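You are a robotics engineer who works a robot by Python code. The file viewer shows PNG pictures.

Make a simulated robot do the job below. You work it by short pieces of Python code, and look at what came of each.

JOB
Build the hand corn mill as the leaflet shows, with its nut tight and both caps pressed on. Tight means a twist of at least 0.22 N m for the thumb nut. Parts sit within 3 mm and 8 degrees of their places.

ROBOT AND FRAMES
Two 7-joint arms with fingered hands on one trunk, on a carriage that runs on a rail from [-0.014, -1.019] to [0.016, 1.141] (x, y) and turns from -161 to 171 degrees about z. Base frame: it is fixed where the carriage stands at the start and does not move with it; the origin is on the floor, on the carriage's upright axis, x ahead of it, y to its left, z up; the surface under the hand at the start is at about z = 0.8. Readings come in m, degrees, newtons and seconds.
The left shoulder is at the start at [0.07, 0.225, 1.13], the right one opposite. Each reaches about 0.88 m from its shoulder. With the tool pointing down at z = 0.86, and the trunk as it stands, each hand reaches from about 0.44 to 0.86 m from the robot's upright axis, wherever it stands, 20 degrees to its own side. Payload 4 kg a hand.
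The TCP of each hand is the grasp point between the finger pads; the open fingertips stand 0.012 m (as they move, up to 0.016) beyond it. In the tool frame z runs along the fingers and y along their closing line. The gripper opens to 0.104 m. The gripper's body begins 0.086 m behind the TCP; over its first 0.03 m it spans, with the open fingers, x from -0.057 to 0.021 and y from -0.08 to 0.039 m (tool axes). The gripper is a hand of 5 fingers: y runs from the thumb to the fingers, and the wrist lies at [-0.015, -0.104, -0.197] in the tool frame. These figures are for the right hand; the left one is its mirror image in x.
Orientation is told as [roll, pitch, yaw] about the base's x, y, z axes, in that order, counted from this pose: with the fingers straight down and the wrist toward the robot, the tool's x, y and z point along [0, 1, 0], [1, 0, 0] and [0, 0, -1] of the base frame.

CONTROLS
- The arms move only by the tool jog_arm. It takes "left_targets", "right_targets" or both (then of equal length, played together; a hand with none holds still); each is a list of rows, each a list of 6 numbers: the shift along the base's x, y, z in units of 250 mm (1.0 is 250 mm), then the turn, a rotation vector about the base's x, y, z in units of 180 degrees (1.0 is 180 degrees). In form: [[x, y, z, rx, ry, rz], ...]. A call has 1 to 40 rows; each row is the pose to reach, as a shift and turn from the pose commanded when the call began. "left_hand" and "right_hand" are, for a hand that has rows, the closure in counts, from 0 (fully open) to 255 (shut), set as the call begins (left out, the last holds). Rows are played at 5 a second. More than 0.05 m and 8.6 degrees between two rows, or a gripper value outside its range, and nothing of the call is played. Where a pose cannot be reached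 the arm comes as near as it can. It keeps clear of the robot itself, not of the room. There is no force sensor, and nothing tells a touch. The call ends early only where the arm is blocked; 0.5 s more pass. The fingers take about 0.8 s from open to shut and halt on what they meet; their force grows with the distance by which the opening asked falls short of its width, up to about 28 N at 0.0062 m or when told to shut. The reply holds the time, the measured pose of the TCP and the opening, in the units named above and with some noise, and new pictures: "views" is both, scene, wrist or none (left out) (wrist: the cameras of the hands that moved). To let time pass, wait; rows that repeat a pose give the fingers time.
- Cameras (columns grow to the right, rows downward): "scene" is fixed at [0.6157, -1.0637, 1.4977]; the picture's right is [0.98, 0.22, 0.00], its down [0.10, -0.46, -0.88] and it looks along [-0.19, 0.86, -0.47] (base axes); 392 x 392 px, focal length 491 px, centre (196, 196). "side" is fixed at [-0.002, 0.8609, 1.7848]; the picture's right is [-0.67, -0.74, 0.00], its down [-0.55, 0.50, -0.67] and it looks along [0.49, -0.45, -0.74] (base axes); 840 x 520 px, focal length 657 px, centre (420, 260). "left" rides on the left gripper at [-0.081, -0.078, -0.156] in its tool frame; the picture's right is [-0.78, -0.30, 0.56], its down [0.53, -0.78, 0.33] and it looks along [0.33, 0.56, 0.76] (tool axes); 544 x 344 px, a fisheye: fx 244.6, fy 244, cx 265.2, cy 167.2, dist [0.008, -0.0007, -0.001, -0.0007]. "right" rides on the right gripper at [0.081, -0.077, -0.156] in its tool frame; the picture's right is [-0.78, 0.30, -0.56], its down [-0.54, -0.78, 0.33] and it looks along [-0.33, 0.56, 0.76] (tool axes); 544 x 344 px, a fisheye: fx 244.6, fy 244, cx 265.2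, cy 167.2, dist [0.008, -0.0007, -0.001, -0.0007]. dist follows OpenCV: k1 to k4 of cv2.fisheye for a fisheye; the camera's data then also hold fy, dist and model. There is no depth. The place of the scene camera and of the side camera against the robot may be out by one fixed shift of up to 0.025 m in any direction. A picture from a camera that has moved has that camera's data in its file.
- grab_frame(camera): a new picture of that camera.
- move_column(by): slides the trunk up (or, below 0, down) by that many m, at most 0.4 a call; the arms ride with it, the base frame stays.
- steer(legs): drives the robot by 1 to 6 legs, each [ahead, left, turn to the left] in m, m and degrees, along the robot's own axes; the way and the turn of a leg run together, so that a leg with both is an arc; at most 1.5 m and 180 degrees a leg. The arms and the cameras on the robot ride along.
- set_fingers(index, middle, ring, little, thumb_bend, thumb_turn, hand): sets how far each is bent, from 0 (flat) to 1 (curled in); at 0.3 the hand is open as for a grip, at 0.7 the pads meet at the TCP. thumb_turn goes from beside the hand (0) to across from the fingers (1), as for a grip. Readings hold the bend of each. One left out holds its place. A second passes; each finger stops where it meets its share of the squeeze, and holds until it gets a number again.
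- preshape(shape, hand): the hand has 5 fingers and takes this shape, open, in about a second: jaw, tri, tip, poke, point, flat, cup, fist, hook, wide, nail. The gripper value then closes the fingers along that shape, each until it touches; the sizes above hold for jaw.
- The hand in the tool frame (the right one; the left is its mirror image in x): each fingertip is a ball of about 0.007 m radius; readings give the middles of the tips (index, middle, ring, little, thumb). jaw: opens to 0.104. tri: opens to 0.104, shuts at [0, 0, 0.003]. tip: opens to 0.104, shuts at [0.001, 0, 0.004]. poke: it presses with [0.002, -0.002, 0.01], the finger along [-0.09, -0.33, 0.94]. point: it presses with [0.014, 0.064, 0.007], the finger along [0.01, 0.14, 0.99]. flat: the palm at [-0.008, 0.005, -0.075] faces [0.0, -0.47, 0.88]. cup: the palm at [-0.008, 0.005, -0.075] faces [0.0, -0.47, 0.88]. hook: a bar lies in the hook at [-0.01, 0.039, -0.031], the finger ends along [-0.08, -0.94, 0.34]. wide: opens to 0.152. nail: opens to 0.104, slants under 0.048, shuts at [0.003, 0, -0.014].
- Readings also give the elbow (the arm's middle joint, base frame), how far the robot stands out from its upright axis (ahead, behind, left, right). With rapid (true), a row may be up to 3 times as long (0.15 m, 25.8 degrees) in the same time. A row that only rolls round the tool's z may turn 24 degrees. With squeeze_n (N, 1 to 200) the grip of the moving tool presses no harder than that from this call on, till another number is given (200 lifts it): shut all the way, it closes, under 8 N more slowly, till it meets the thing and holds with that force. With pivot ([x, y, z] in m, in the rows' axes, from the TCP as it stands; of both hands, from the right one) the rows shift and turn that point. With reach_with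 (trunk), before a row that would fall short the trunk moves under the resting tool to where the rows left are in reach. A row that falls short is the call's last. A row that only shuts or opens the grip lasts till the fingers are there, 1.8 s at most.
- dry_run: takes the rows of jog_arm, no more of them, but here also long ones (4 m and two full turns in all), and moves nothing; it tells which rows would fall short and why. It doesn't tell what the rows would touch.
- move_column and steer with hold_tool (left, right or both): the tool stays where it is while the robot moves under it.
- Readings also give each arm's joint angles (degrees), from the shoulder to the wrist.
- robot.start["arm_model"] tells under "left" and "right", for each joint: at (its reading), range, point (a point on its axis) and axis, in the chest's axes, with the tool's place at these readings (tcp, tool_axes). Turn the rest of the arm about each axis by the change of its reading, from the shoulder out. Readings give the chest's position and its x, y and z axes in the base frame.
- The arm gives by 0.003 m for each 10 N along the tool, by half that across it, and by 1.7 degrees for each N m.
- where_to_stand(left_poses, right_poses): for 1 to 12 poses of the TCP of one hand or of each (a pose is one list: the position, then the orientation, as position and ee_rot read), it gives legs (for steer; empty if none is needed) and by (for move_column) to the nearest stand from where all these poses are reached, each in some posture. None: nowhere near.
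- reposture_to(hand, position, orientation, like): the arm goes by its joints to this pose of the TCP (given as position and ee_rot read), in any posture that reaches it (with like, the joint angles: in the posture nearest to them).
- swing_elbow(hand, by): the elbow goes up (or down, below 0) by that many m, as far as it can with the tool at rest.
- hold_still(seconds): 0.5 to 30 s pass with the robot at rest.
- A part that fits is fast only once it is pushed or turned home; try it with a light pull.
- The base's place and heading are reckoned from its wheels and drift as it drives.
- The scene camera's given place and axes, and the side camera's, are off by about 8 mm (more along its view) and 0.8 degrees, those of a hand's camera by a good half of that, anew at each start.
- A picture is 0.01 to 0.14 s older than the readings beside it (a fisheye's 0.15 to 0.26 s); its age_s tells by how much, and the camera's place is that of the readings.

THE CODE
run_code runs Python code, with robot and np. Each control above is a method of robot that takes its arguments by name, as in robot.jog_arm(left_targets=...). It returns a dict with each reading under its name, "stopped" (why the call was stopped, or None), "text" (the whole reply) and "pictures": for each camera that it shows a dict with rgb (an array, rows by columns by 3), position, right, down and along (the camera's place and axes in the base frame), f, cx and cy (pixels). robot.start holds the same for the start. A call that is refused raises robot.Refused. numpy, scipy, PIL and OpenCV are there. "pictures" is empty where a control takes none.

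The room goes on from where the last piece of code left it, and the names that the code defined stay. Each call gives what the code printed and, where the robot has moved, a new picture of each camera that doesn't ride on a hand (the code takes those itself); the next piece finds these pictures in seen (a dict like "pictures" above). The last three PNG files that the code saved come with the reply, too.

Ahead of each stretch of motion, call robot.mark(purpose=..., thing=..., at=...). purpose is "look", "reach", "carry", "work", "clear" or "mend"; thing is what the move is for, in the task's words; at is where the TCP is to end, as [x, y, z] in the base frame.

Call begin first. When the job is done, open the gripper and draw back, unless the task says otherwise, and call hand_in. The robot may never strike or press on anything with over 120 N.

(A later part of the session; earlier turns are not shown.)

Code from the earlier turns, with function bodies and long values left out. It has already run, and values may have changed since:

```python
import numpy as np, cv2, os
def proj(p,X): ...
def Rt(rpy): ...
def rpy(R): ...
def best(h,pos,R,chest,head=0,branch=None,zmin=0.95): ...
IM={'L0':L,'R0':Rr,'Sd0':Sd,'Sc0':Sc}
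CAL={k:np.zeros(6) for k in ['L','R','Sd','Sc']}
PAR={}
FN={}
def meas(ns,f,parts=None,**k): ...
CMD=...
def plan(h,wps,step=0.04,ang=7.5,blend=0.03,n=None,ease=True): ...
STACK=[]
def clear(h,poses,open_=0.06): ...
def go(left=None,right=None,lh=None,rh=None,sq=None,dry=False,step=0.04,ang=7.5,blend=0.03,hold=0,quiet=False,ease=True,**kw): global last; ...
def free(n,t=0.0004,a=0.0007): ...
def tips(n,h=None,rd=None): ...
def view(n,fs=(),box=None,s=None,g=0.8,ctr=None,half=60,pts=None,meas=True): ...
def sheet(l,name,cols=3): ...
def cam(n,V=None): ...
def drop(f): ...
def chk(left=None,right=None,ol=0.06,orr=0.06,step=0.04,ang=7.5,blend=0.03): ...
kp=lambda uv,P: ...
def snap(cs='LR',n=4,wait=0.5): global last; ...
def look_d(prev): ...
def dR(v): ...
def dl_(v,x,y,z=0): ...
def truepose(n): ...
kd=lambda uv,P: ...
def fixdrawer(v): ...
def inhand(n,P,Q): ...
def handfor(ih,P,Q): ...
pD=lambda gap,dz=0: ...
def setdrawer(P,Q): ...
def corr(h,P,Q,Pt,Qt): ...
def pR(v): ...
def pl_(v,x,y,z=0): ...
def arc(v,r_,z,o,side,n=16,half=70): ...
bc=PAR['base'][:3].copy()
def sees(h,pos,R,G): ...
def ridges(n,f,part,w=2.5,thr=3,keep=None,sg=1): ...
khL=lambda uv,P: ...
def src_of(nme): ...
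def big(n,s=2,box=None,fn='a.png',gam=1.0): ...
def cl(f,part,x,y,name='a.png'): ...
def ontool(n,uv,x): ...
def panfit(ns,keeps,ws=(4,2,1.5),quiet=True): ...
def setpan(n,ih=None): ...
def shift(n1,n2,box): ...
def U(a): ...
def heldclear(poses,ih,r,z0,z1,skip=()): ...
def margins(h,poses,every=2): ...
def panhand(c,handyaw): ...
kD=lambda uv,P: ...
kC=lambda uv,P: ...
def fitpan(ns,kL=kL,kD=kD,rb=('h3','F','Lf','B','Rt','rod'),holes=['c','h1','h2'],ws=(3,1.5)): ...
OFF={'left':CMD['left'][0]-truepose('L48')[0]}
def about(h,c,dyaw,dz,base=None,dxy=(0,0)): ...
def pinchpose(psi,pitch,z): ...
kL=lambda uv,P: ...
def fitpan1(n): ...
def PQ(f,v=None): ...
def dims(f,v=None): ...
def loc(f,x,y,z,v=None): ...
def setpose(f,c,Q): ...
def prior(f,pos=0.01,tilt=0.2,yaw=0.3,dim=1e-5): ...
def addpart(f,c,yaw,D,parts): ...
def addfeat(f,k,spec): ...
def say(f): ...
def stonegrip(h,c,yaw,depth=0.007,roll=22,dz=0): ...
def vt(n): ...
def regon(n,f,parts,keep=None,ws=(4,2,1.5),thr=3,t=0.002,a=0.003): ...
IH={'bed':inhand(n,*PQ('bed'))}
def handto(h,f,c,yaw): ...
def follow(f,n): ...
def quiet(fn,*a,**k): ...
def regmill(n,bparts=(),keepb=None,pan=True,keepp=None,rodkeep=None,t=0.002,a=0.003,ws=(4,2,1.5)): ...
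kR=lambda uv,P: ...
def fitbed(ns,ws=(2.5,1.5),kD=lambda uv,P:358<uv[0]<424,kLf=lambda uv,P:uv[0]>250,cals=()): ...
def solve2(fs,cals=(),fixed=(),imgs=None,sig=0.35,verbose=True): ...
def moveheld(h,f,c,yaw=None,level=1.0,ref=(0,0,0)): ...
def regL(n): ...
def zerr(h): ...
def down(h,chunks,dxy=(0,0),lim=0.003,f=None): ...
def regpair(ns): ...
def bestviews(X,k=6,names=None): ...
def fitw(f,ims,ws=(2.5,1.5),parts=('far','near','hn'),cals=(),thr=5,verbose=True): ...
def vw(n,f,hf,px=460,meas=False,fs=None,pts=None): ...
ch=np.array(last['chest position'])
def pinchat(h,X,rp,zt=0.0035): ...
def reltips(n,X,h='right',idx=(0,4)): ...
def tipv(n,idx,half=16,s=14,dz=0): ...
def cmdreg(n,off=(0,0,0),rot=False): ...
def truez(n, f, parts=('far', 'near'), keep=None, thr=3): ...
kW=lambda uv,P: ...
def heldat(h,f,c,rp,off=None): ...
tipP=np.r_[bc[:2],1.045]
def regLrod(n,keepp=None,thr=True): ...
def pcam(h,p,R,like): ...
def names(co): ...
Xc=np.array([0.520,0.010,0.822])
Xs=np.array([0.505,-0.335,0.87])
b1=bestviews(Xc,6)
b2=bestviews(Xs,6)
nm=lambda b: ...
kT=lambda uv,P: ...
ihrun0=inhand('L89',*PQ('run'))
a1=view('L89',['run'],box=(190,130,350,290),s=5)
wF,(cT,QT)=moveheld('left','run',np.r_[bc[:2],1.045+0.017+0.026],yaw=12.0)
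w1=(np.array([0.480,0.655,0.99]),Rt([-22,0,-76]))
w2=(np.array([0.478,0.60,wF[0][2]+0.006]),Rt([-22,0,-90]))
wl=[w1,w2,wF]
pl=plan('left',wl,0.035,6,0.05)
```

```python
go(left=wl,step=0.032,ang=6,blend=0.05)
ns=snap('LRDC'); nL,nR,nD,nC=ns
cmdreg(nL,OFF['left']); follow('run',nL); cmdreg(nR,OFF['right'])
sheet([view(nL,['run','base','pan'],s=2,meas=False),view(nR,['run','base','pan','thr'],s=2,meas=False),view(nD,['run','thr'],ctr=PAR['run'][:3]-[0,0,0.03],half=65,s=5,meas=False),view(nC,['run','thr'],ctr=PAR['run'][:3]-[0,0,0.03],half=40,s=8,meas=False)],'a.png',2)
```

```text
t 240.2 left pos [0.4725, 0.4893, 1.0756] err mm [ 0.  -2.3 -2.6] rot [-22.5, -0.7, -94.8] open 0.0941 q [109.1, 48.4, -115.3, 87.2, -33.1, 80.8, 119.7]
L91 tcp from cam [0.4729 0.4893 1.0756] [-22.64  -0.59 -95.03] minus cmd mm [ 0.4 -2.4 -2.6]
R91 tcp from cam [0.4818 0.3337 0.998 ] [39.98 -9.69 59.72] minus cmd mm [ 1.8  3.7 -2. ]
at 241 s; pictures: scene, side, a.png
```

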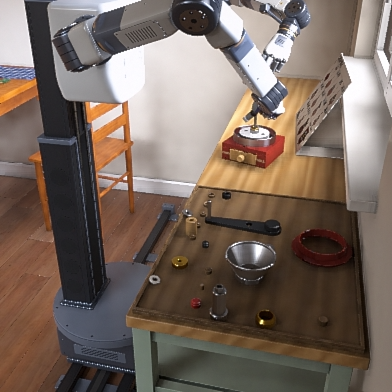

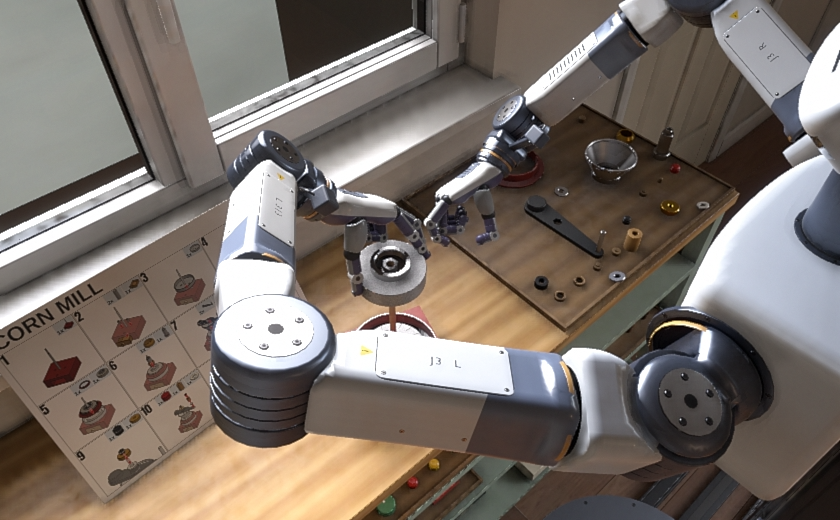

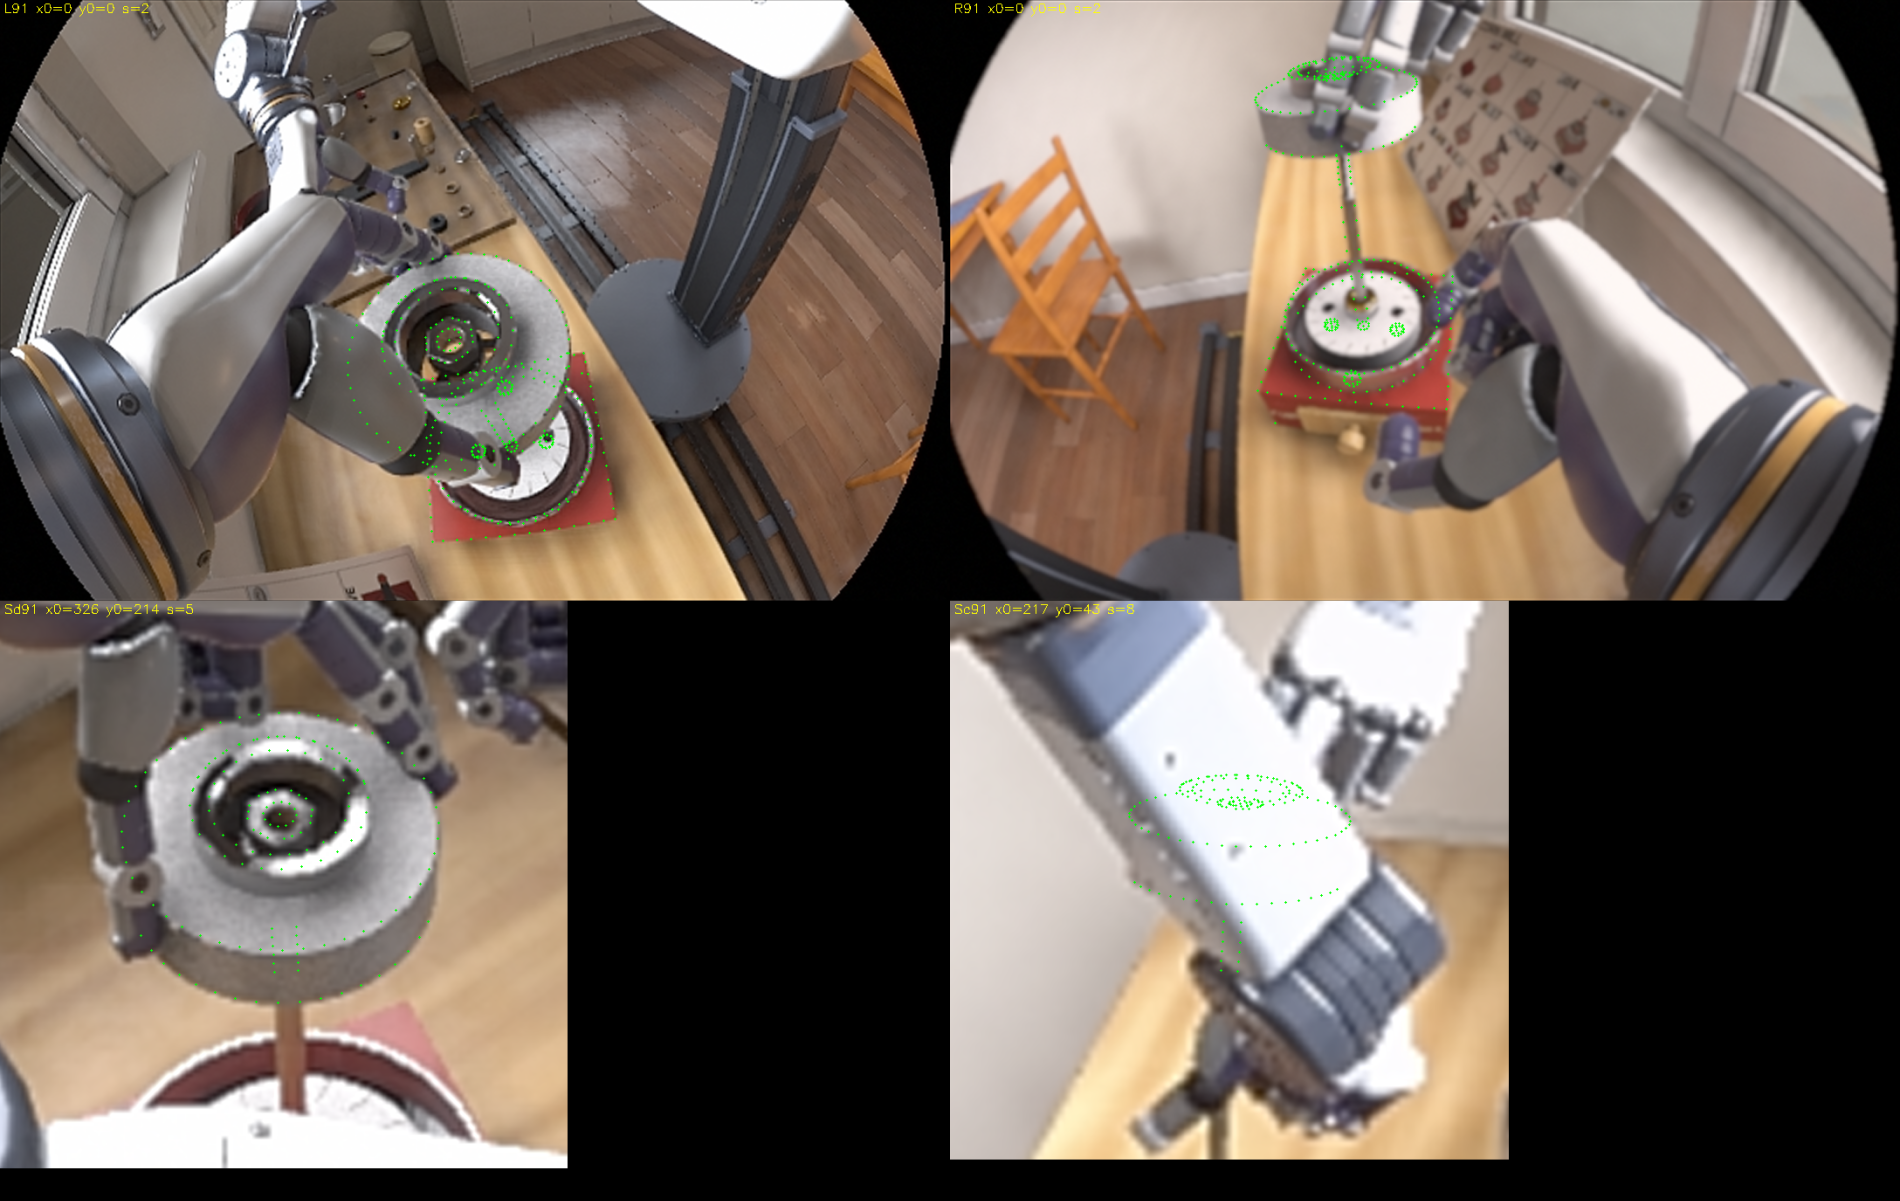

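```python
print(list(FN['base']),list(FN['pan']),list(FN['thr']))
addfeat('run','side',('sil','0,0,-h*0.9,-h*0.1,r',5))
prior('run',0.004,0.05,0.2,[1e-5,0.0005,1e-5,1e-5,1e-5,1e-5,1e-5])
free(nL,0.002,0.003); free(nR,0.002,0.003)
for w in(3,2,1.5):
    meas([nL],'run',['top','htop','hin','hex'],w=min(w,2),keep=kT,thr=5)
    meas([nL],'base',('Lf','B','F'),w=w,keep=lambda uv,P:uv[0]>330 or uv[1]>285)
    ridges(nL,'pan','rim',w=w,keep=lambda uv,P:(uv[0]>325 or uv[1]>282))
    meas([nD],'run',['top','htop','bot','hex','side'],w=min(w,2),keep=lambda uv,P:uv[0]>364,thr=5)
    meas([nR],'run',['top','bot','side'],w=w,keep=lambda uv,P:(uv[0]<200 or uv[0]>252 or uv[1]>86),thr=4)
    meas([nR],'base',['rod'],w=min(w,2.5),keep=lambda uv,P:P[2]>0.93); meas([nR],'thr',['sil'],w=min(w,2),keep=lambda uv,P:uv[1]>92)
    ridges(nR,'pan','rim',w=w,keep=lambda uv,P:uv[0]<270); meas([nR],'base',[k for k in('F','Rt','R','Lf') if k in FN['base']],w=w,keep=lambda uv,P:uv[1]>200 and uv[0]<275)
    quiet(solve2,['run'],[nL,nR],['base','pan','thr'])
solve2(['run'],[nL,nR],['base','pan','thr']); say('run')
print('bottom',np.round((loc('run',0,0,-0.026)-tipP)*1000,1),'cmd-true',np.round((CMD['left'][0]-truepose(nL)[0])*1000,1))
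sheet([view(nL,['run','base','pan'],box=(190,130,370,320),s=4),view(nR,['run','base','pan','thr'],box=(150,20,300,250),s=4),view(nD,['run','thr'],ctr=PAR['run'][:3]-[0,0,0.01],half=50,s=7)],'a.png',3)
```

```text
['F', 'B', 'Lf', 'Rt', 'h1', 'h2', 'h3', 'rod', 'cFR', 'cFL', 'cBL', 'cBR', 'bFL', 'top', 'h1c', 'h2c', 'h3c'] ['rim', 'c', 'h1', 'h2', 'h3', 'nearbot', 'farfloor', 'cc', 'h1c', 'h2c', 'h3c'] ['sil']
calL91 [ 2.1  0.  -0.6 -0.9  2.5  0.7] +- [0.4 0.4 0.3 1.1 1.  2.1]
calR91 [-1.5  2.7 -1.  -2.1  7.2 -0.2] +- [0.7 0.5 0.6 1.8 1.3 2.3]
run [ 474.7  487.2 1085.3   11.3  -38.6  302.9] +- [ 0.2  0.2  0.3  3.2  2.5 21.4]
{('L91', 'run'): (74, 0.32), ('L91', 'base'): (23, 0.15), ('L91', 'pan'): (30, 0.37), ('Sd91', 'run'): (101, 0.17), ('R91', 'run'): (44, 0.17), ('R91', 'base'): (19, 0.16), ('R91', 'thr'): (8, 0.34), ('R91', 'pan'): (36, 0.19)}
run c [0.4747 0.4872 1.0853] from rod mm [ 0.5 -1.1] axis deg [-2.2 -0.6] yaw 17.4 {'r': np.float64(49.9), 'h': np.float64(25.5), 'rh': np.float64(27.7), 'hh': np.float64(12.1), 'ri': np.float64(22.0), 'a': np.float64(10.0), 'hx': np.float64(6.2)}
bottom [ 1.5 -0.8 14.3] cmd-true [-2.2  2.5  3.1]
at 241 s; pictures: a.png
```

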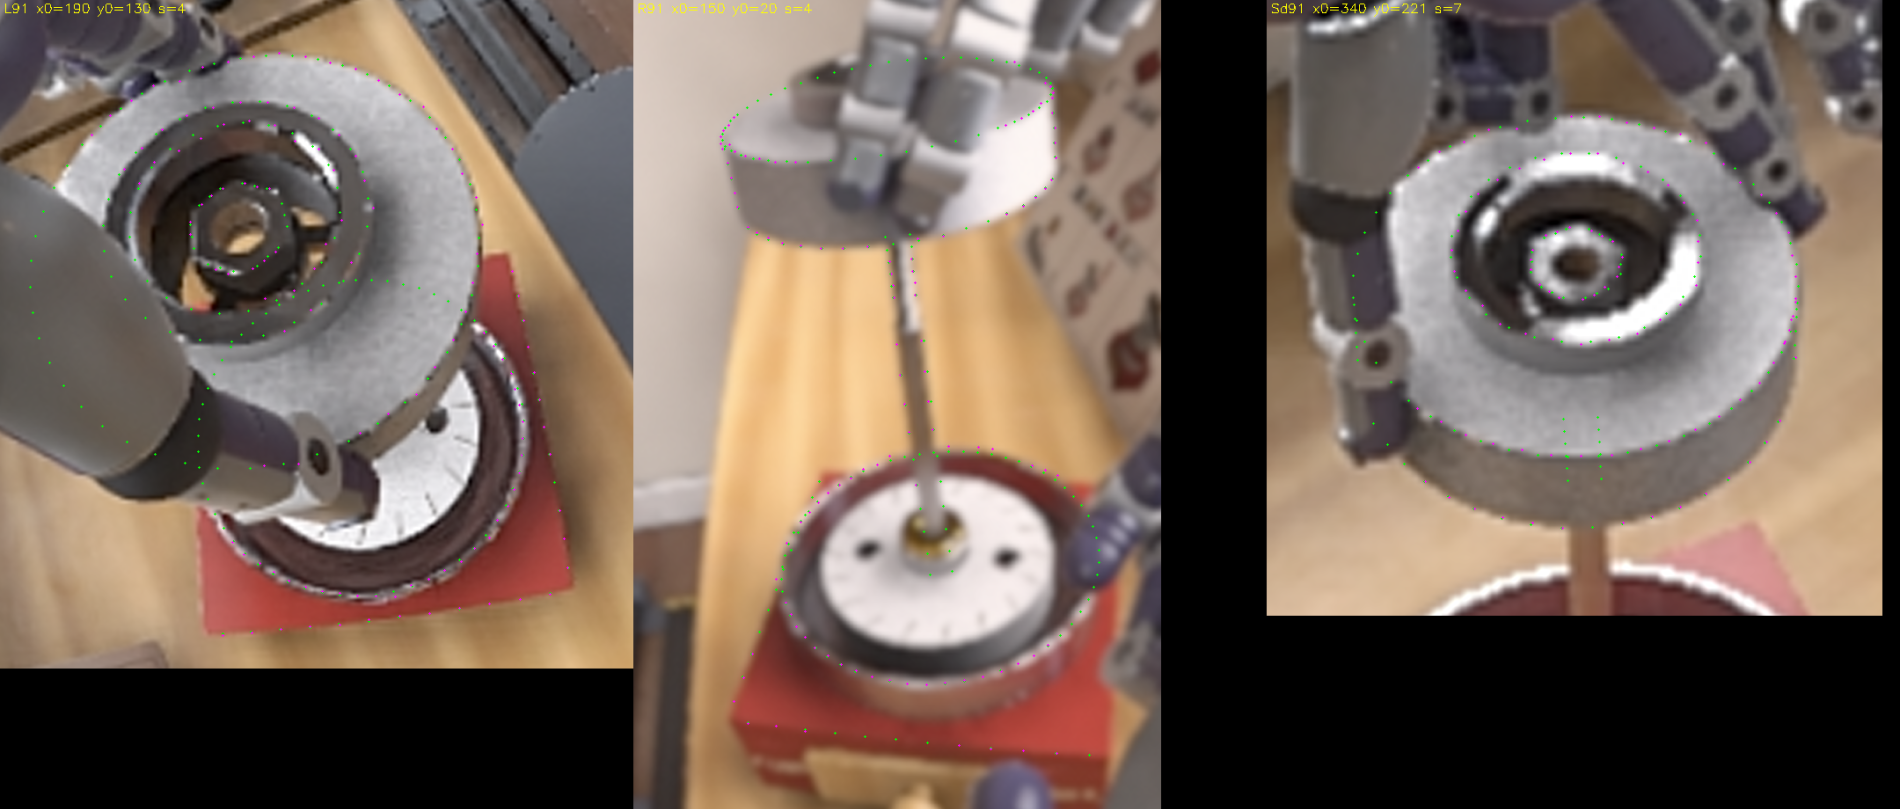

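```python
OFF['left']=CMD['left'][0]-truepose(nL)[0]
w_,(cT,QT)=moveheld('left','run',np.r_[bc[:2],1.076],level=1.0)
go(left=[w_],step=0.005,ang=1.5); setpose('run',cT,QT)
ok=down('left',[(0.012,0.006),(0.022,0.004)],f='run')
ns=snap('LRD'); nL,nR,nD=ns
CAL[nR]=CAL['R91'].copy()+np.r_[np.array(IM['R91']['position'])-IM[nR]['position'],0,0,0]; free(nR,0.0005,0.001)
cmdreg(nL,OFF['left'])
sheet([view(nL,['run'],box=(190,130,370,320),s=4,meas=False),view(nR,['run','thr'],box=(150,20,300,250),s=4,meas=False),view(nD,['run','thr'],ctr=PAR['run'][:3]-[0,0,0.01],half=50,s=7,meas=False)],'a.png',3)
```

```text
t 241.6 left pos [0.4718, 0.4895, 1.0678] err mm [ 0.2 -3.2 -1.1] rot [-24.8, -1.3, -94.9] open 0.0941 q [107.5, 48.0, -115.5, 85.8, -32.0, 81.9, 119.1]
t 243.1 left pos [0.4716, 0.4911, 1.0576] err mm [ 0.  -1.6  0.7] rot [-24.8, -1.3, -94.9] open 0.0941 q [106.5, 48.1, -115.7, 85.9, -32.6, 81.0, 118.4]
t 244.9 left pos [0.4722, 0.4919, 1.036] err mm [ 0.6 -0.8  1.1] rot [-24.8, -1.3, -94.9] open 0.0941 q [104.1, 48.0, -116.1, 85.7, -33.5, 79.3, 116.8]
L92 tcp from cam [0.4722 0.4923 1.0357] [-24.91  -1.23 -94.94] minus cmd mm [ 0.6 -0.3  0.8]
R92 tcp from cam [0.4818 0.3337 0.998 ] [39.98 -9.7  59.72] minus cmd mm [ 1.8  3.7 -2. ]
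at 245 s; pictures: scene, side, a.png
```

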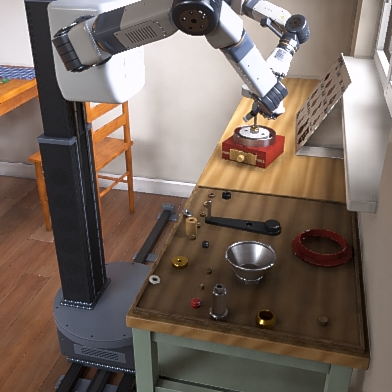

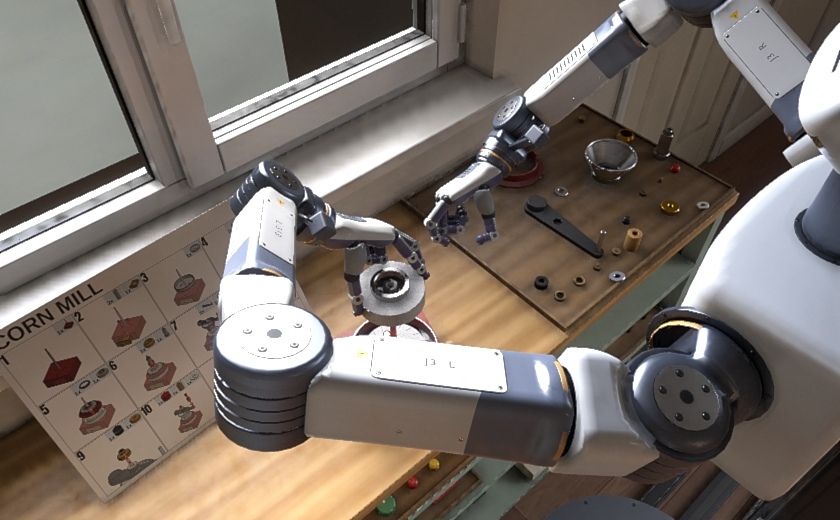

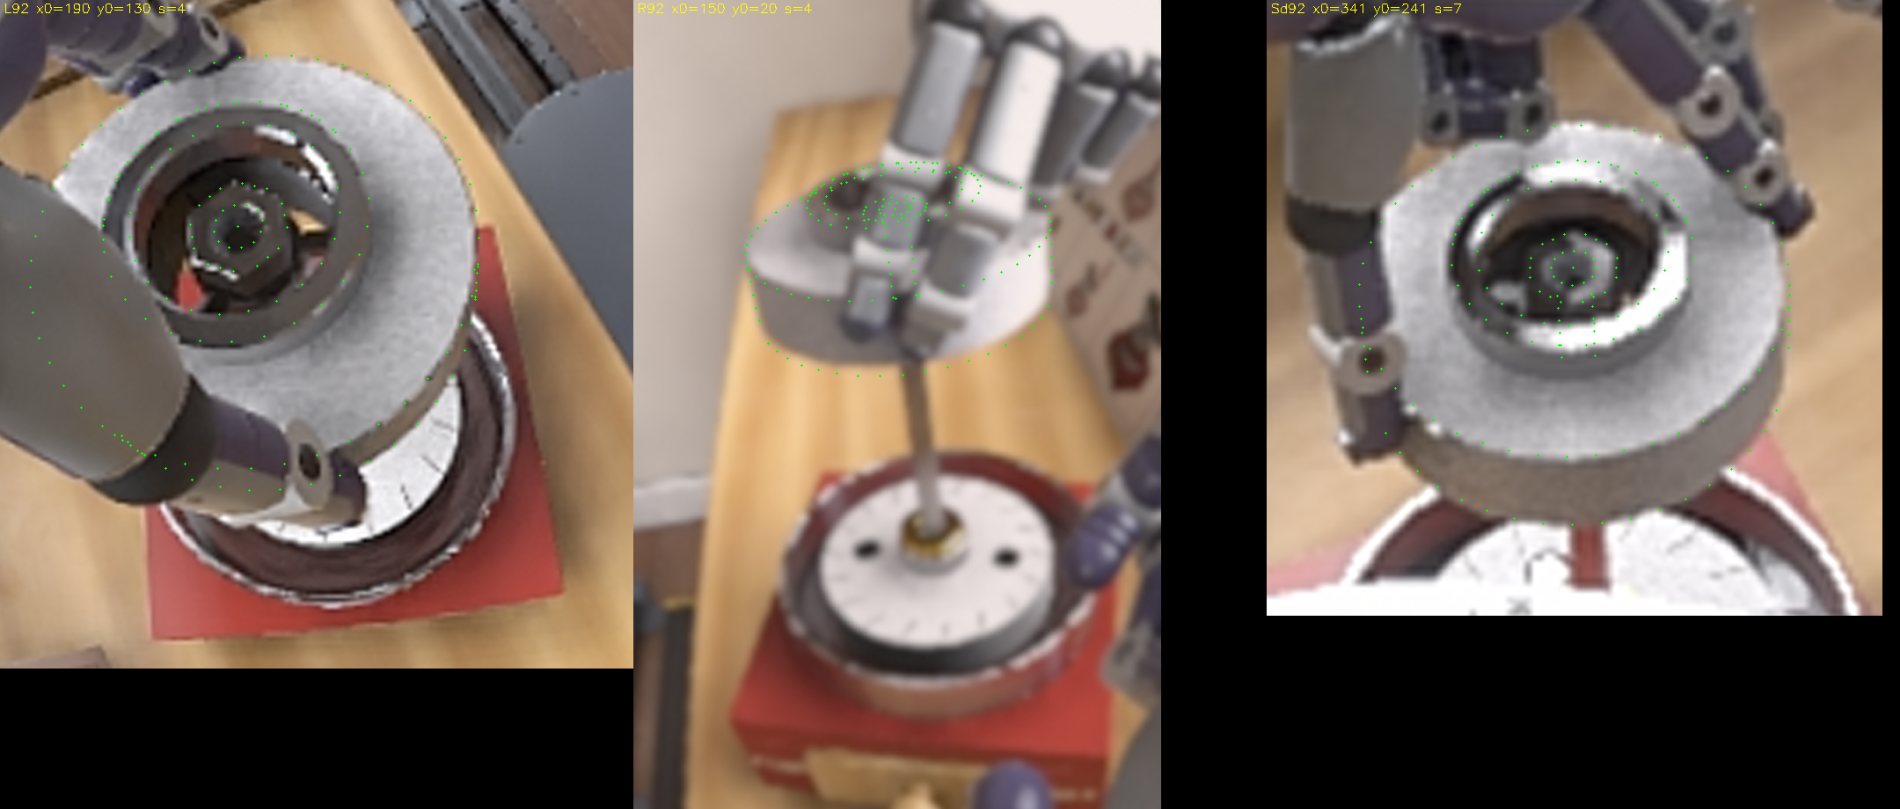

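```python
def fitrun(nL,nR,nD,verbose=True):
    drop('run'); prior('run',0.004,0.05,0.2,1e-5); free(nL,0.002,0.003)
    for w in(3,2,1.5):
        meas([nL],'run',['top','htop','hin','hex'],w=min(w,2),keep=kT,thr=5)
        meas([nL],'base',('Lf','B','F'),w=w,keep=lambda uv,P:uv[0]>318 or uv[1]>282)
        if nD: meas([nD],'run',['top','htop','bot','side'],w=min(w,2.5),keep=lambda uv,P:uv[0]>364,thr=5)
        if nR:
            u0=proj(cam(nR),PAR['run'][:3])[0]
            meas([nR],'run',['top','bot','side'],w=w,keep=lambda uv,P:(uv[0]<u0[0]-18 or uv[0]>u0[0]+35 or uv[1]>u0[1]+28),thr=4)
        quiet(solve2,['run'],[nL],['base','pan','thr'])
    solve2(['run'],[nL],['base','pan','thr']); say('run'); print('cmd-true',np.round((CMD['left'][0]-truepose(nL)[0])*1000,1))
fitrun(nL,nR,nD)
sheet([view(nL,['run','base'],box=(190,130,370,320),s=4),view(nR,['run','thr','pan'],box=(150,20,300,250),s=4),view(nD,['run','thr'],ctr=PAR['run'][:3]-[0,0,0.01],half=50,s=7)],'a.png',3)
```

```text
calL92 [ 0.9 -0.2 -2.4 -1.8  1.4  0.3] +- [0.3 0.4 0.3 1.4 1.  2.1]
run [ 474.   490.3 1043.3  -14.4  -15.1  169.6] +- [ 0.1  0.1  0.1  2.9  2.9 14.5]
{('L92', 'run'): (74, 0.32), ('L92', 'base'): (24, 0.22), ('Sd92', 'run'): (84, 0.24), ('R92', 'run'): (48, 0.33)}
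run c [0.474  0.4903 1.0433] from rod mm [-0.2  1.9] axis deg [-0.9  0.8] yaw 9.7 {'r': np.float64(49.8), 'h': np.float64(25.5), 'rh': np.float64(27.7), 'hh': np.float64(12.1), 'ri': np.float64(22.0), 'a': np.float64(10.0), 'hx': np.float64(6.2)}
cmd-true [-1.2  0.8  1.5]
at 245 s; pictures: a.png
```

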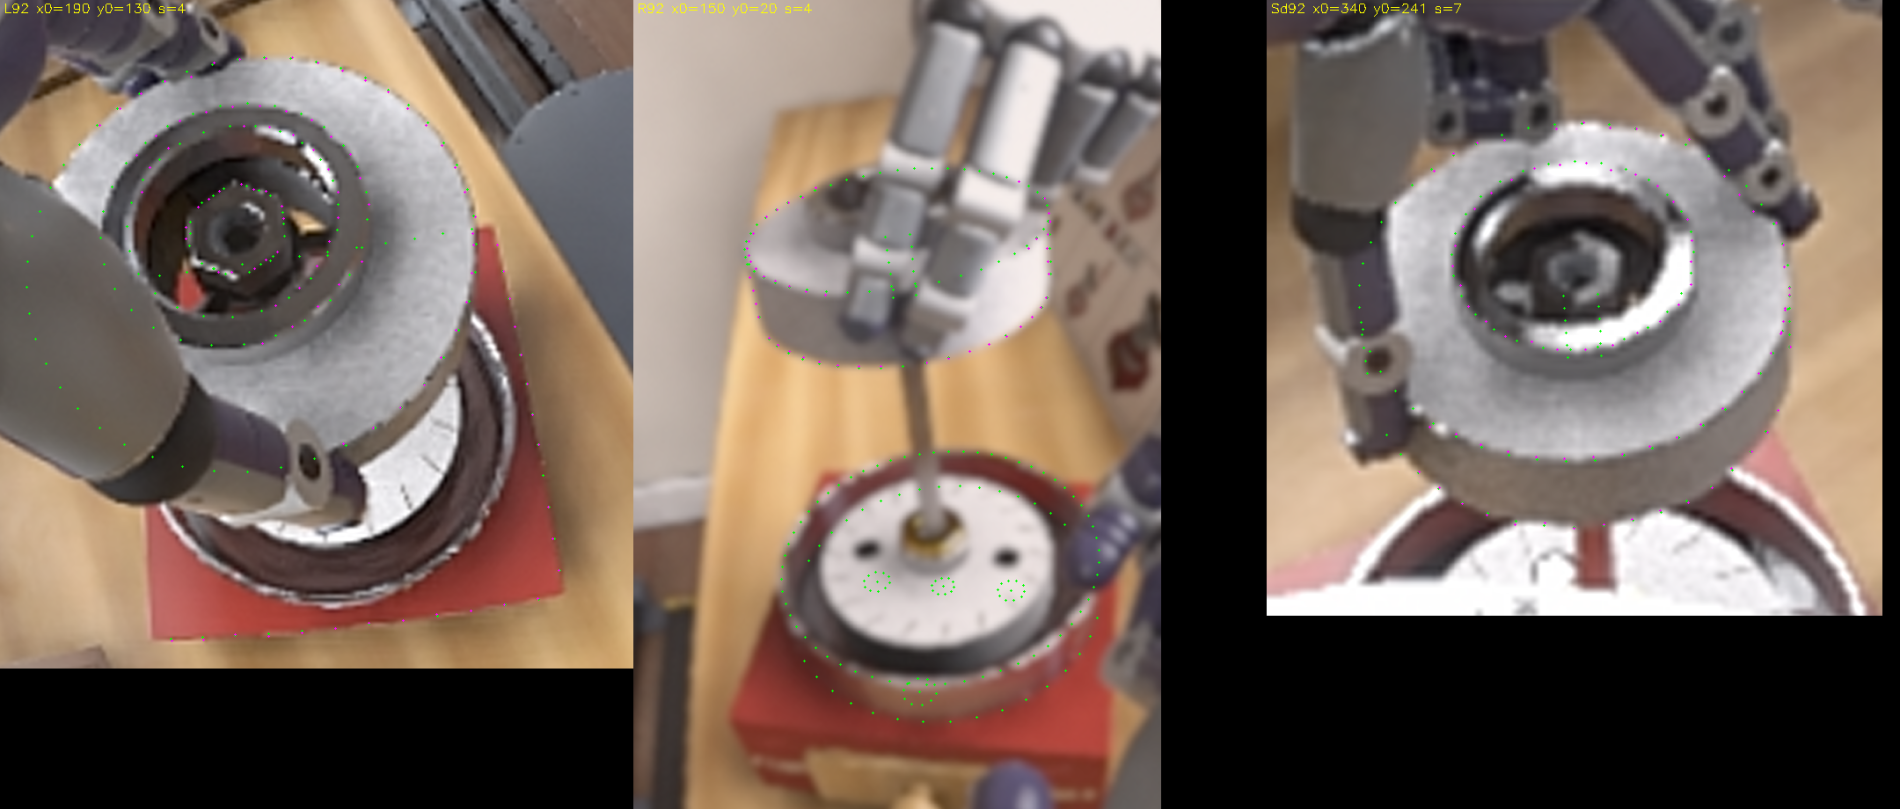

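```python
OFF['left']=CMD['left'][0]-truepose(nL)[0]
ok=down('left',[(0.03,0.005),(0.085,0.012)],dxy=(0,-0.0016),f='run')
ns=snap('LRD'); nL,nR,nD=ns
CAL[nR]=CAL['R91'].copy()+np.r_[np.array(IM['R91']['position'])-IM[nR]['position'],0,0,0]; free(nR,0.0005,0.001)
cmdreg(nL,OFF['left']); fitrun(nL,nR,None)
sheet([view(nL,['run','base'],s=2,meas=False),view(nR,['run','thr','pan'],box=(150,20,300,250),s=4,meas=False),view(nD,['run','thr'],ctr=PAR['run'][:3]-[0,0,0.01],half=50,s=7,meas=False)],'a.png',3)
```

```text
t 247.3 left pos [0.4737, 0.4892, 1.0051] err mm [ 2.1 -1.9  0.2] rot [-24.8, -1.3, -94.9] open 0.0945 q [101.9, 46.9, -117.9, 84.9, -33.5, 76.6, 114.3]
t 249.4 left pos [0.4732, 0.4898, 0.9191] err mm [ 1.6 -1.3 -0.8] rot [-24.8, -1.3, -94.9] open 0.0945 q [92.2, 44.5, -118.6, 80.7, -35.6, 71.2, 107.9]
L93 tcp from cam [0.4728 0.49   0.9204] [-24.92  -1.35 -94.98] minus cmd mm [ 1.3 -1.1  0.5]
R93 tcp from cam [0.4808 0.3333 1.0001] [40.14 -9.63 59.68] minus cmd mm [0.8 3.3 0.1]
calL93 [-1.6 -0.9 -0.8  0.6 -5.4 -2. ] +- [0.5 0.6 0.6 2.6 2.1 1.7]
run [472.6 488.  929.4  -2.9 -33.6 272.1] +- [ 0.1  0.3  0.3  4.6  5.1 18. ]
{('L93', 'run'): (65, 0.31), ('L93', 'base'): (25, 0.24), ('R93', 'run'): (35, 0.33)}
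run c [0.4726 0.488  0.9294] from rod mm [-1.5 -0.3] axis deg [-1.9  0.2] yaw 15.6 {'r': np.float64(49.8), 'h': np.float64(25.5), 'rh': np.float64(27.7), 'hh': np.float64(12.1), 'ri': np.float64(22.0), 'a': np.float64(10.0), 'hx': np.float64(6.2)}
cmd-true [-0.4  1.8  0.3]
at 250 s; pictures: scene, side, a.png
```

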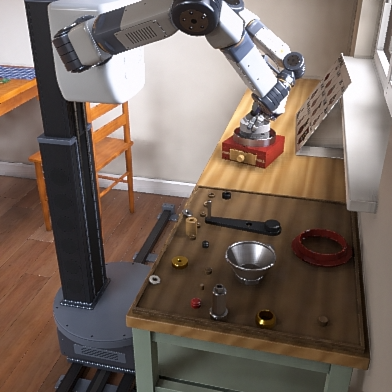

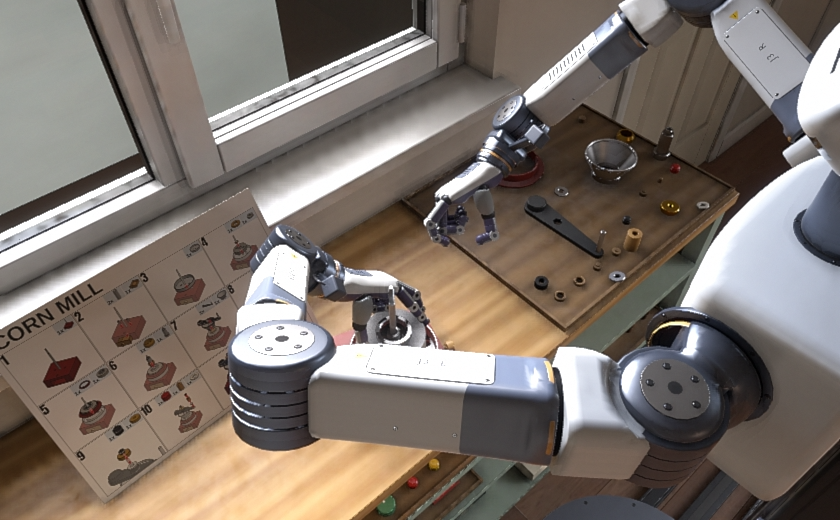

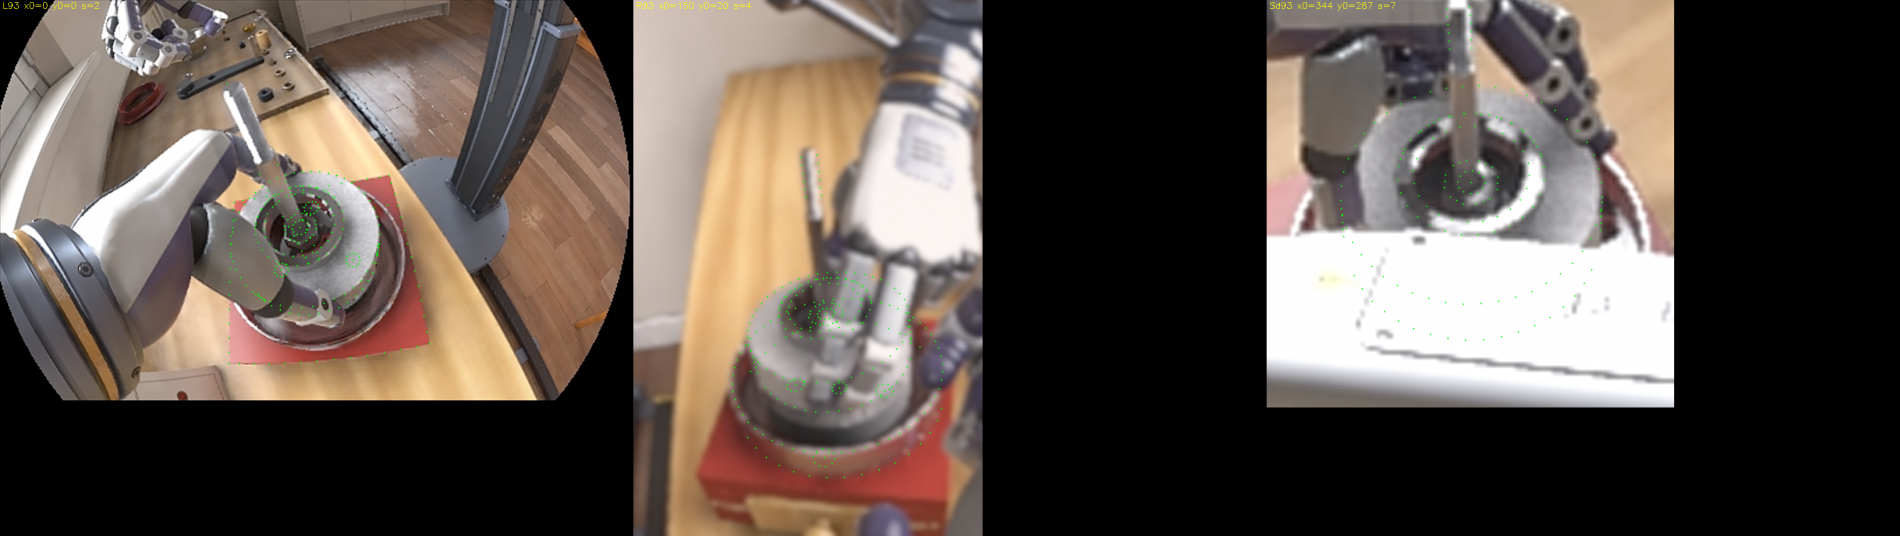

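```python
ok=down('left',[(0.0138,0.004)],dxy=(0.0008,0),f='run')
ns=snap('LR'); nL,nR=ns
print(shift('L93',nL,(275,160,320,230)))
CAL[nR]=CAL['R91'].copy()+np.r_[np.array(IM['R91']['position'])-IM[nR]['position'],0,0,0]; free(nR,0.0005,0.001)
cmdreg(nL,(-0.0004,0.0018,0.0003)); fitrun(nL,nR,None)
sheet([view(nL,['run'],box=(190,130,370,320),s=4,meas=False),view(nR,['run'],box=(160,100,280,220),s=6,meas=False)],'a.png',3)
```

```text
t 251.1 left pos [0.4728, 0.4908, 0.9085] err mm [ 0.4 -0.3  2.4] rot [-24.8, -1.3, -94.9] open 0.0945 q [90.6, 43.9, -118.5, 79.2, -35.6, 70.7, 106.7]
L94 tcp from cam [0.4736 0.4912 0.908 ] [-24.8   -1.3  -94.87] minus cmd mm [1.2 0.1 1.9]
R94 tcp from cam [0.4811 0.3335 0.999 ] [40.07 -9.84 59.67] minus cmd mm [ 1.1  3.5 -1. ]
(array([ 0.69, -0.35]), 0.975)
calL94 [ 0.4 -1.4  0.4 -1.5 -0.1 -3.9] +- [0.5 0.6 0.9 2.7 2.3 1.7]
run [474.1 488.5 918.1   0.7 -15.9 354.8] +- [ 0.2  0.4  0.5  4.9  5.2 30. ]
{('L94', 'run'): (69, 0.31), ('L94', 'base'): (25, 0.25), ('R94', 'run'): (30, 0.23)}
run c [0.4741 0.4885 0.9181] from rod mm [-0.1  0.1] axis deg [-0.9 -0. ] yaw 20.3 {'r': np.float64(49.8), 'h': np.float64(25.5), 'rh': np.float64(27.7), 'hh': np.float64(12.1), 'ri': np.float64(22.0), 'a': np.float64(10.0), 'hx': np.float64(6.2)}
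cmd-true [-1.3  1.5 -2.4]
at 252 s; pictures: scene, side, a.png
```

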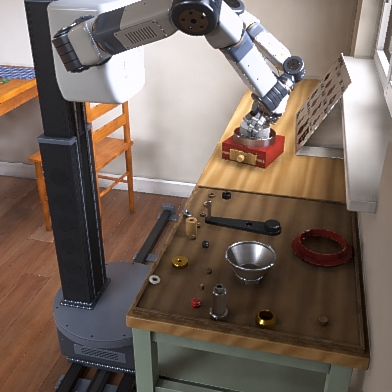

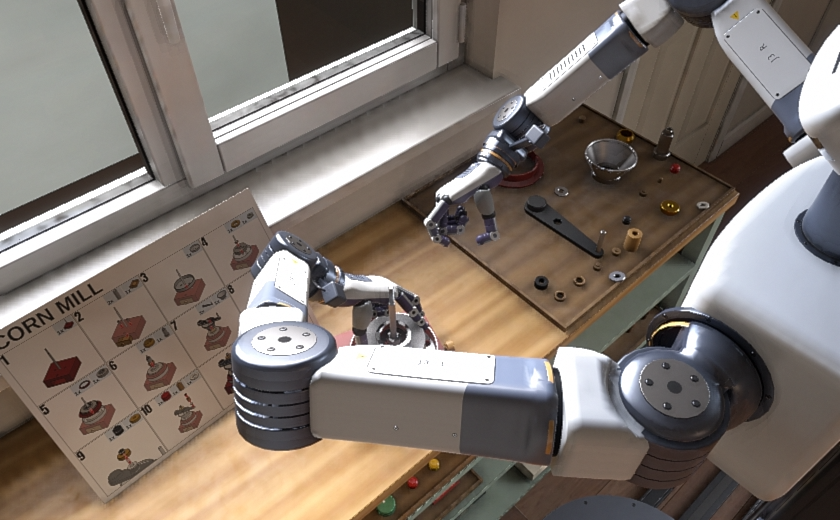

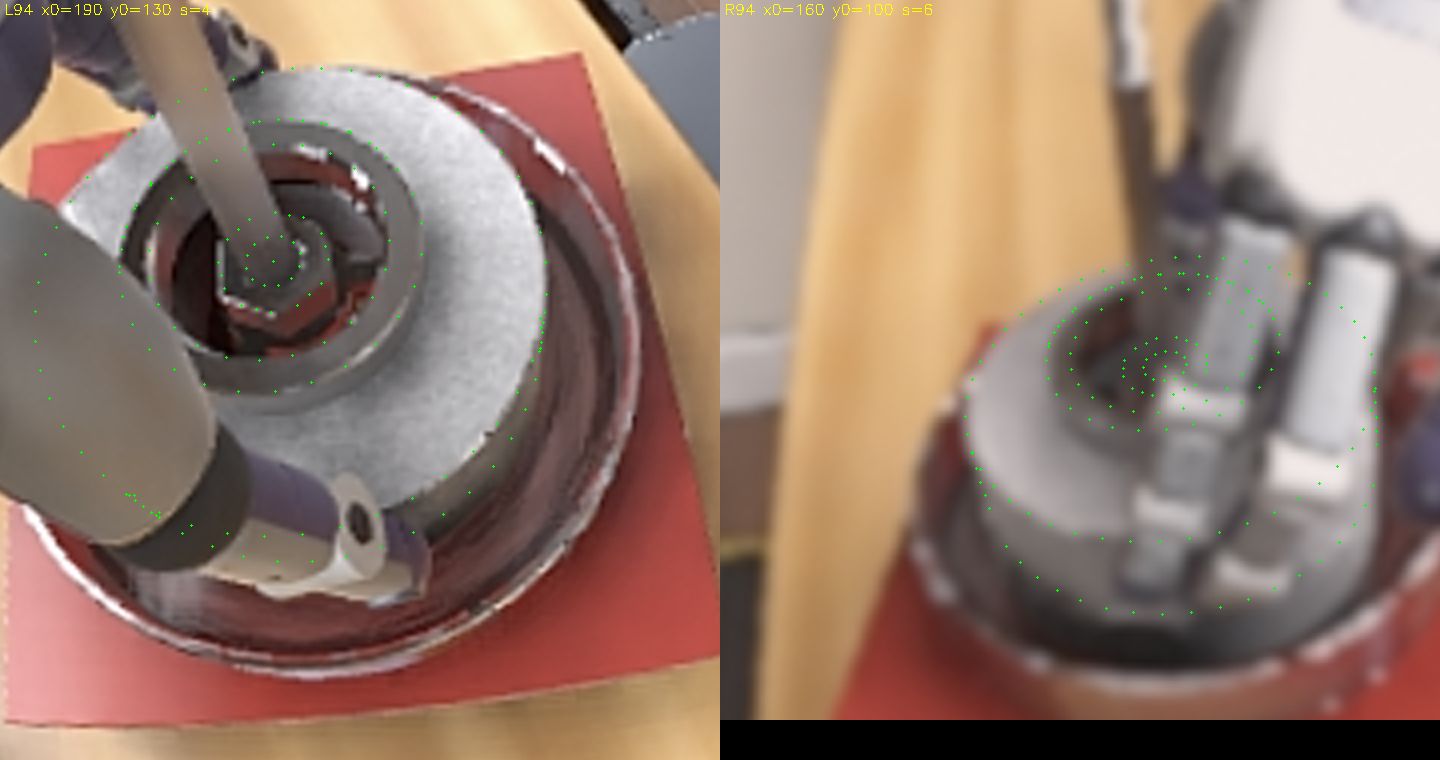

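```python
STACK[:]=[(0.071,0.8895),(0.05,0.918),(0.028,0.930)]
pL=CMD['left'][0].copy()
LOBS=(np.array([0.4764,0.6575,1.02]),Rt([-22,0,-60]))
wl=[(pL+[0.0,0,0.028],None),(pL+[0.05,0.0,0.055],None),(pL+[0.055,0.09,0.085],Rt([-23,0,-78])),LOBS]
chk(left=wl,step=0.03,blend=0.025,orr=0.03)
pl=plan('left',wl,0.03,7.5,0.025); print([clear('left',[q_]).get('rod') for q_ in pl])
rc=PAR['ring'][:3].copy(); Rg=Rt([21,0,-62])
wr=[(np.array([0.58,0.12,0.99]),Rt([28,-3,-10])),(rc+[-0.035,0.0,0.075],Rt([21,0,-55])),(rc+[-0.004,0,0.028],Rg)]
chk(right=wr,orr=0.075,step=0.045,ang=8.4,blend=0.05)
pl=plan('right',wr,0.045,8.4,0.05); print(margins('right',pl))
```

```text
left 11 rows {'rod': (0.013, 0, 12), 'base': (0.039, 0, 18), 'stack0': (0.014, 0, 18), 'stack1': (0.0, 0, 16), 'stack2': (0.022, 0, 14)}
arm-arm (np.float64(0.066), 1)
every row is in reach
left 
[(0.013, 0, 12), (0.026, 0, 12), None, None, (0.037, 0, 14), None, None, None, None, None, None]
right 17 rows {'sill': (0.016, 13, 14), 'wall': (0.026, 16, 14)}
arm-arm (np.float64(0.069), 0)
every row is in reach
right 
[24, 18, 34, 30, 27, 21, 21, 36, 39, 39]
at 252 s; pictures: scene, side
```

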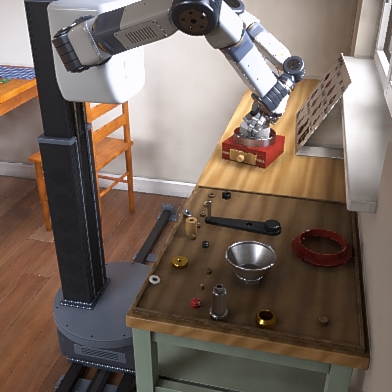

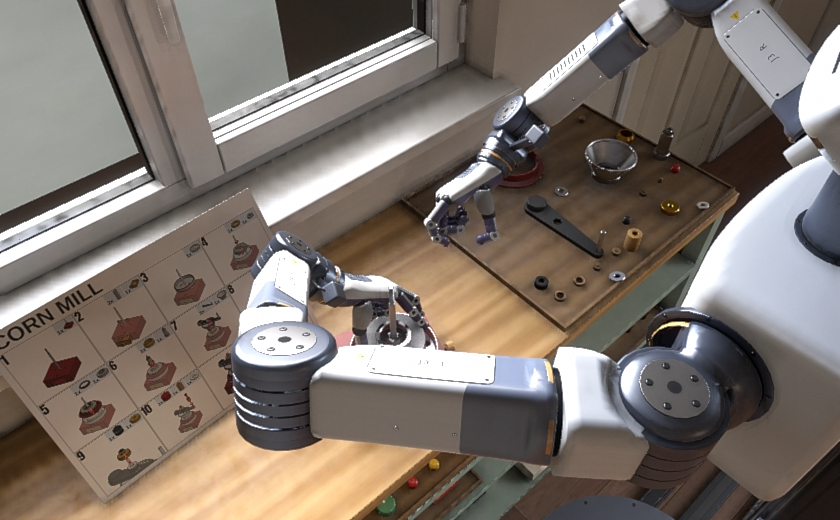

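```python
robot.mark(purpose='clear',thing='runner stone',at=list(map(float,LOBS[0])))
go(left=[(CMD['left'][0]+[0,0,0.001],None)],lh=0,hold=1)
go(left=wl,step=0.03,blend=0.025)
robot.mark(purpose='reach',thing='red casing ring',at=list(map(float,rc)))
last=robot.set_fingers(index=0.2,middle=0.2,ring=0.95,little=0.95,thumb_bend=0.17,thumb_turn=1.0,hand='right')
print(last['right_fingertips'],last['right_opening'],last['right_bend'],last['right_shape'])
```

```text
t 252.5 left pos [0.4713, 0.49, 0.9079] err mm [-1.1 -1.1  0.8] rot [-24.8, -1.4, -94.9] open 0.1011 q [90.6, 43.9, -118.5, 79.4, -35.6, 70.6, 106.7]
t 255.7 left pos [0.4762, 0.6562, 1.0207] err mm [-0.2 -1.3  0.7] rot [-22.1, -0.5, -60.0] open 0.0978 q [107.5, 72.5, -119.2, 84.7, -39.7, 72.1, 125.6]
[[0.0063, 0.0482, 0.0002], [-0.0095, 0.0378, -0.0068], [-0.0237, -0.0141, -0.0542], [-0.0353, -0.0141, -0.0588], [0.0001, -0.0704, -0.0028]] 0.1028 [0.4, 0.5, 0.95, 0.95, 0.16, 0.96] fingers
at 258 s; pictures: scene, side
```

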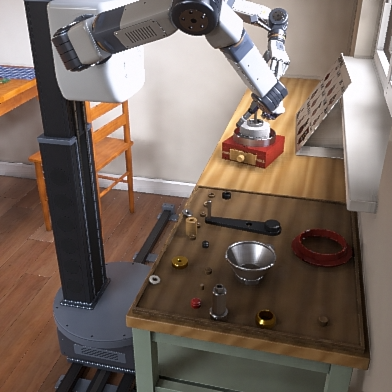

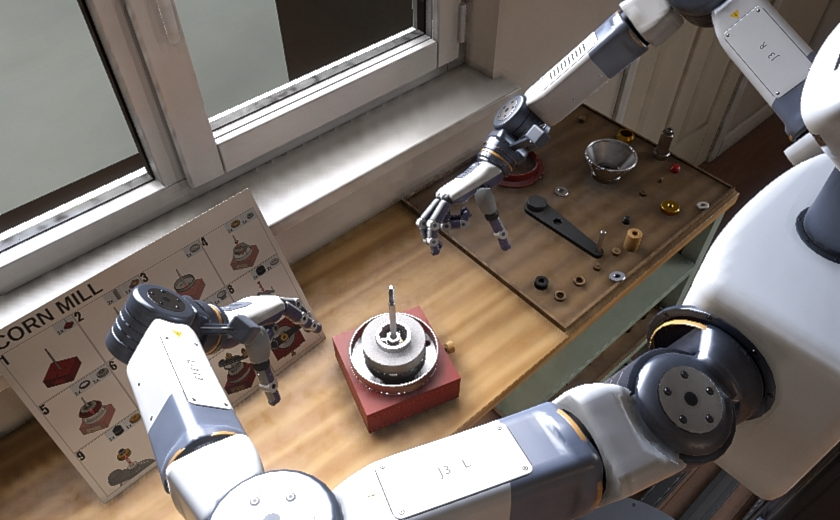

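```python
print(last['left_bend'],last['left_opening'])
wr=[(np.array([0.56,0.12,0.98]),Rt([28,-3,-10])),(rc+[-0.055,0.005,0.07],Rt([21,0,-55])),(rc+[-0.006,0,0.03],Rg)]
pl=plan('right',wr,0.045,8.4,0.05); print(clear('right',pl,0.075))
go(right=wr,step=0.045,ang=8.4,blend=0.05)
ns=snap('LRDC'); nL,nR,nD,nC=ns
print(last['right_fingertips'],last['right_opening'],last['right_bend'],last['right_shape'],last['left_bend'],last['left_opening'])
cmdreg(nR,(-0.002,-0.002,0)); T=tips(nR)
sheet([view(nR,['ring'],s=2,pts=T,meas=False),view(nC,['ring'],ctr=rc,half=60,s=5,pts=T,meas=False),view(nL,['run'],s=2,meas=False)],'a.png',2)
```

```text
[0.31, 0.3, 0.95, 0.96, 0.34, 0.97] 0.0978
{'sill': (0.022, 15, 13), 'wall': (0.028, 16, 14)}
t 263.6 right pos [0.6967, -0.0542, 0.8649] err mm [-1.4 -0.9 -0.2] rot [21.2, 0.2, -61.9] open 0.1248 q [84.7, 41.3, -116.7, 78.0, -137.1, 57.2, -46.7]
L95 tcp from cam [0.4773 0.6561 1.0204] [-22.19  -0.48 -60.03] minus cmd mm [ 0.9 -1.4  0.4]
R95 tcp from cam [ 0.6972 -0.0533  0.8651] [ 21.19   0.04 -61.77] minus cmd mm [-1.  0.  0.]
[[0.0087, 0.0681, -0.0021], [-0.0103, 0.0751, 0.0], [-0.0237, -0.0141, -0.0542], [-0.0353, -0.0141, -0.0588], [0.0012, -0.0709, -0.0021]] 0.125 [0.22, 0.2, 0.95, 0.95, 0.17, 0.96] fingers [0.31, 0.3, 0.95, 0.96, 0.34, 0.97] 0.0978
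at 265 s; pictures: scene, side, a.png
```

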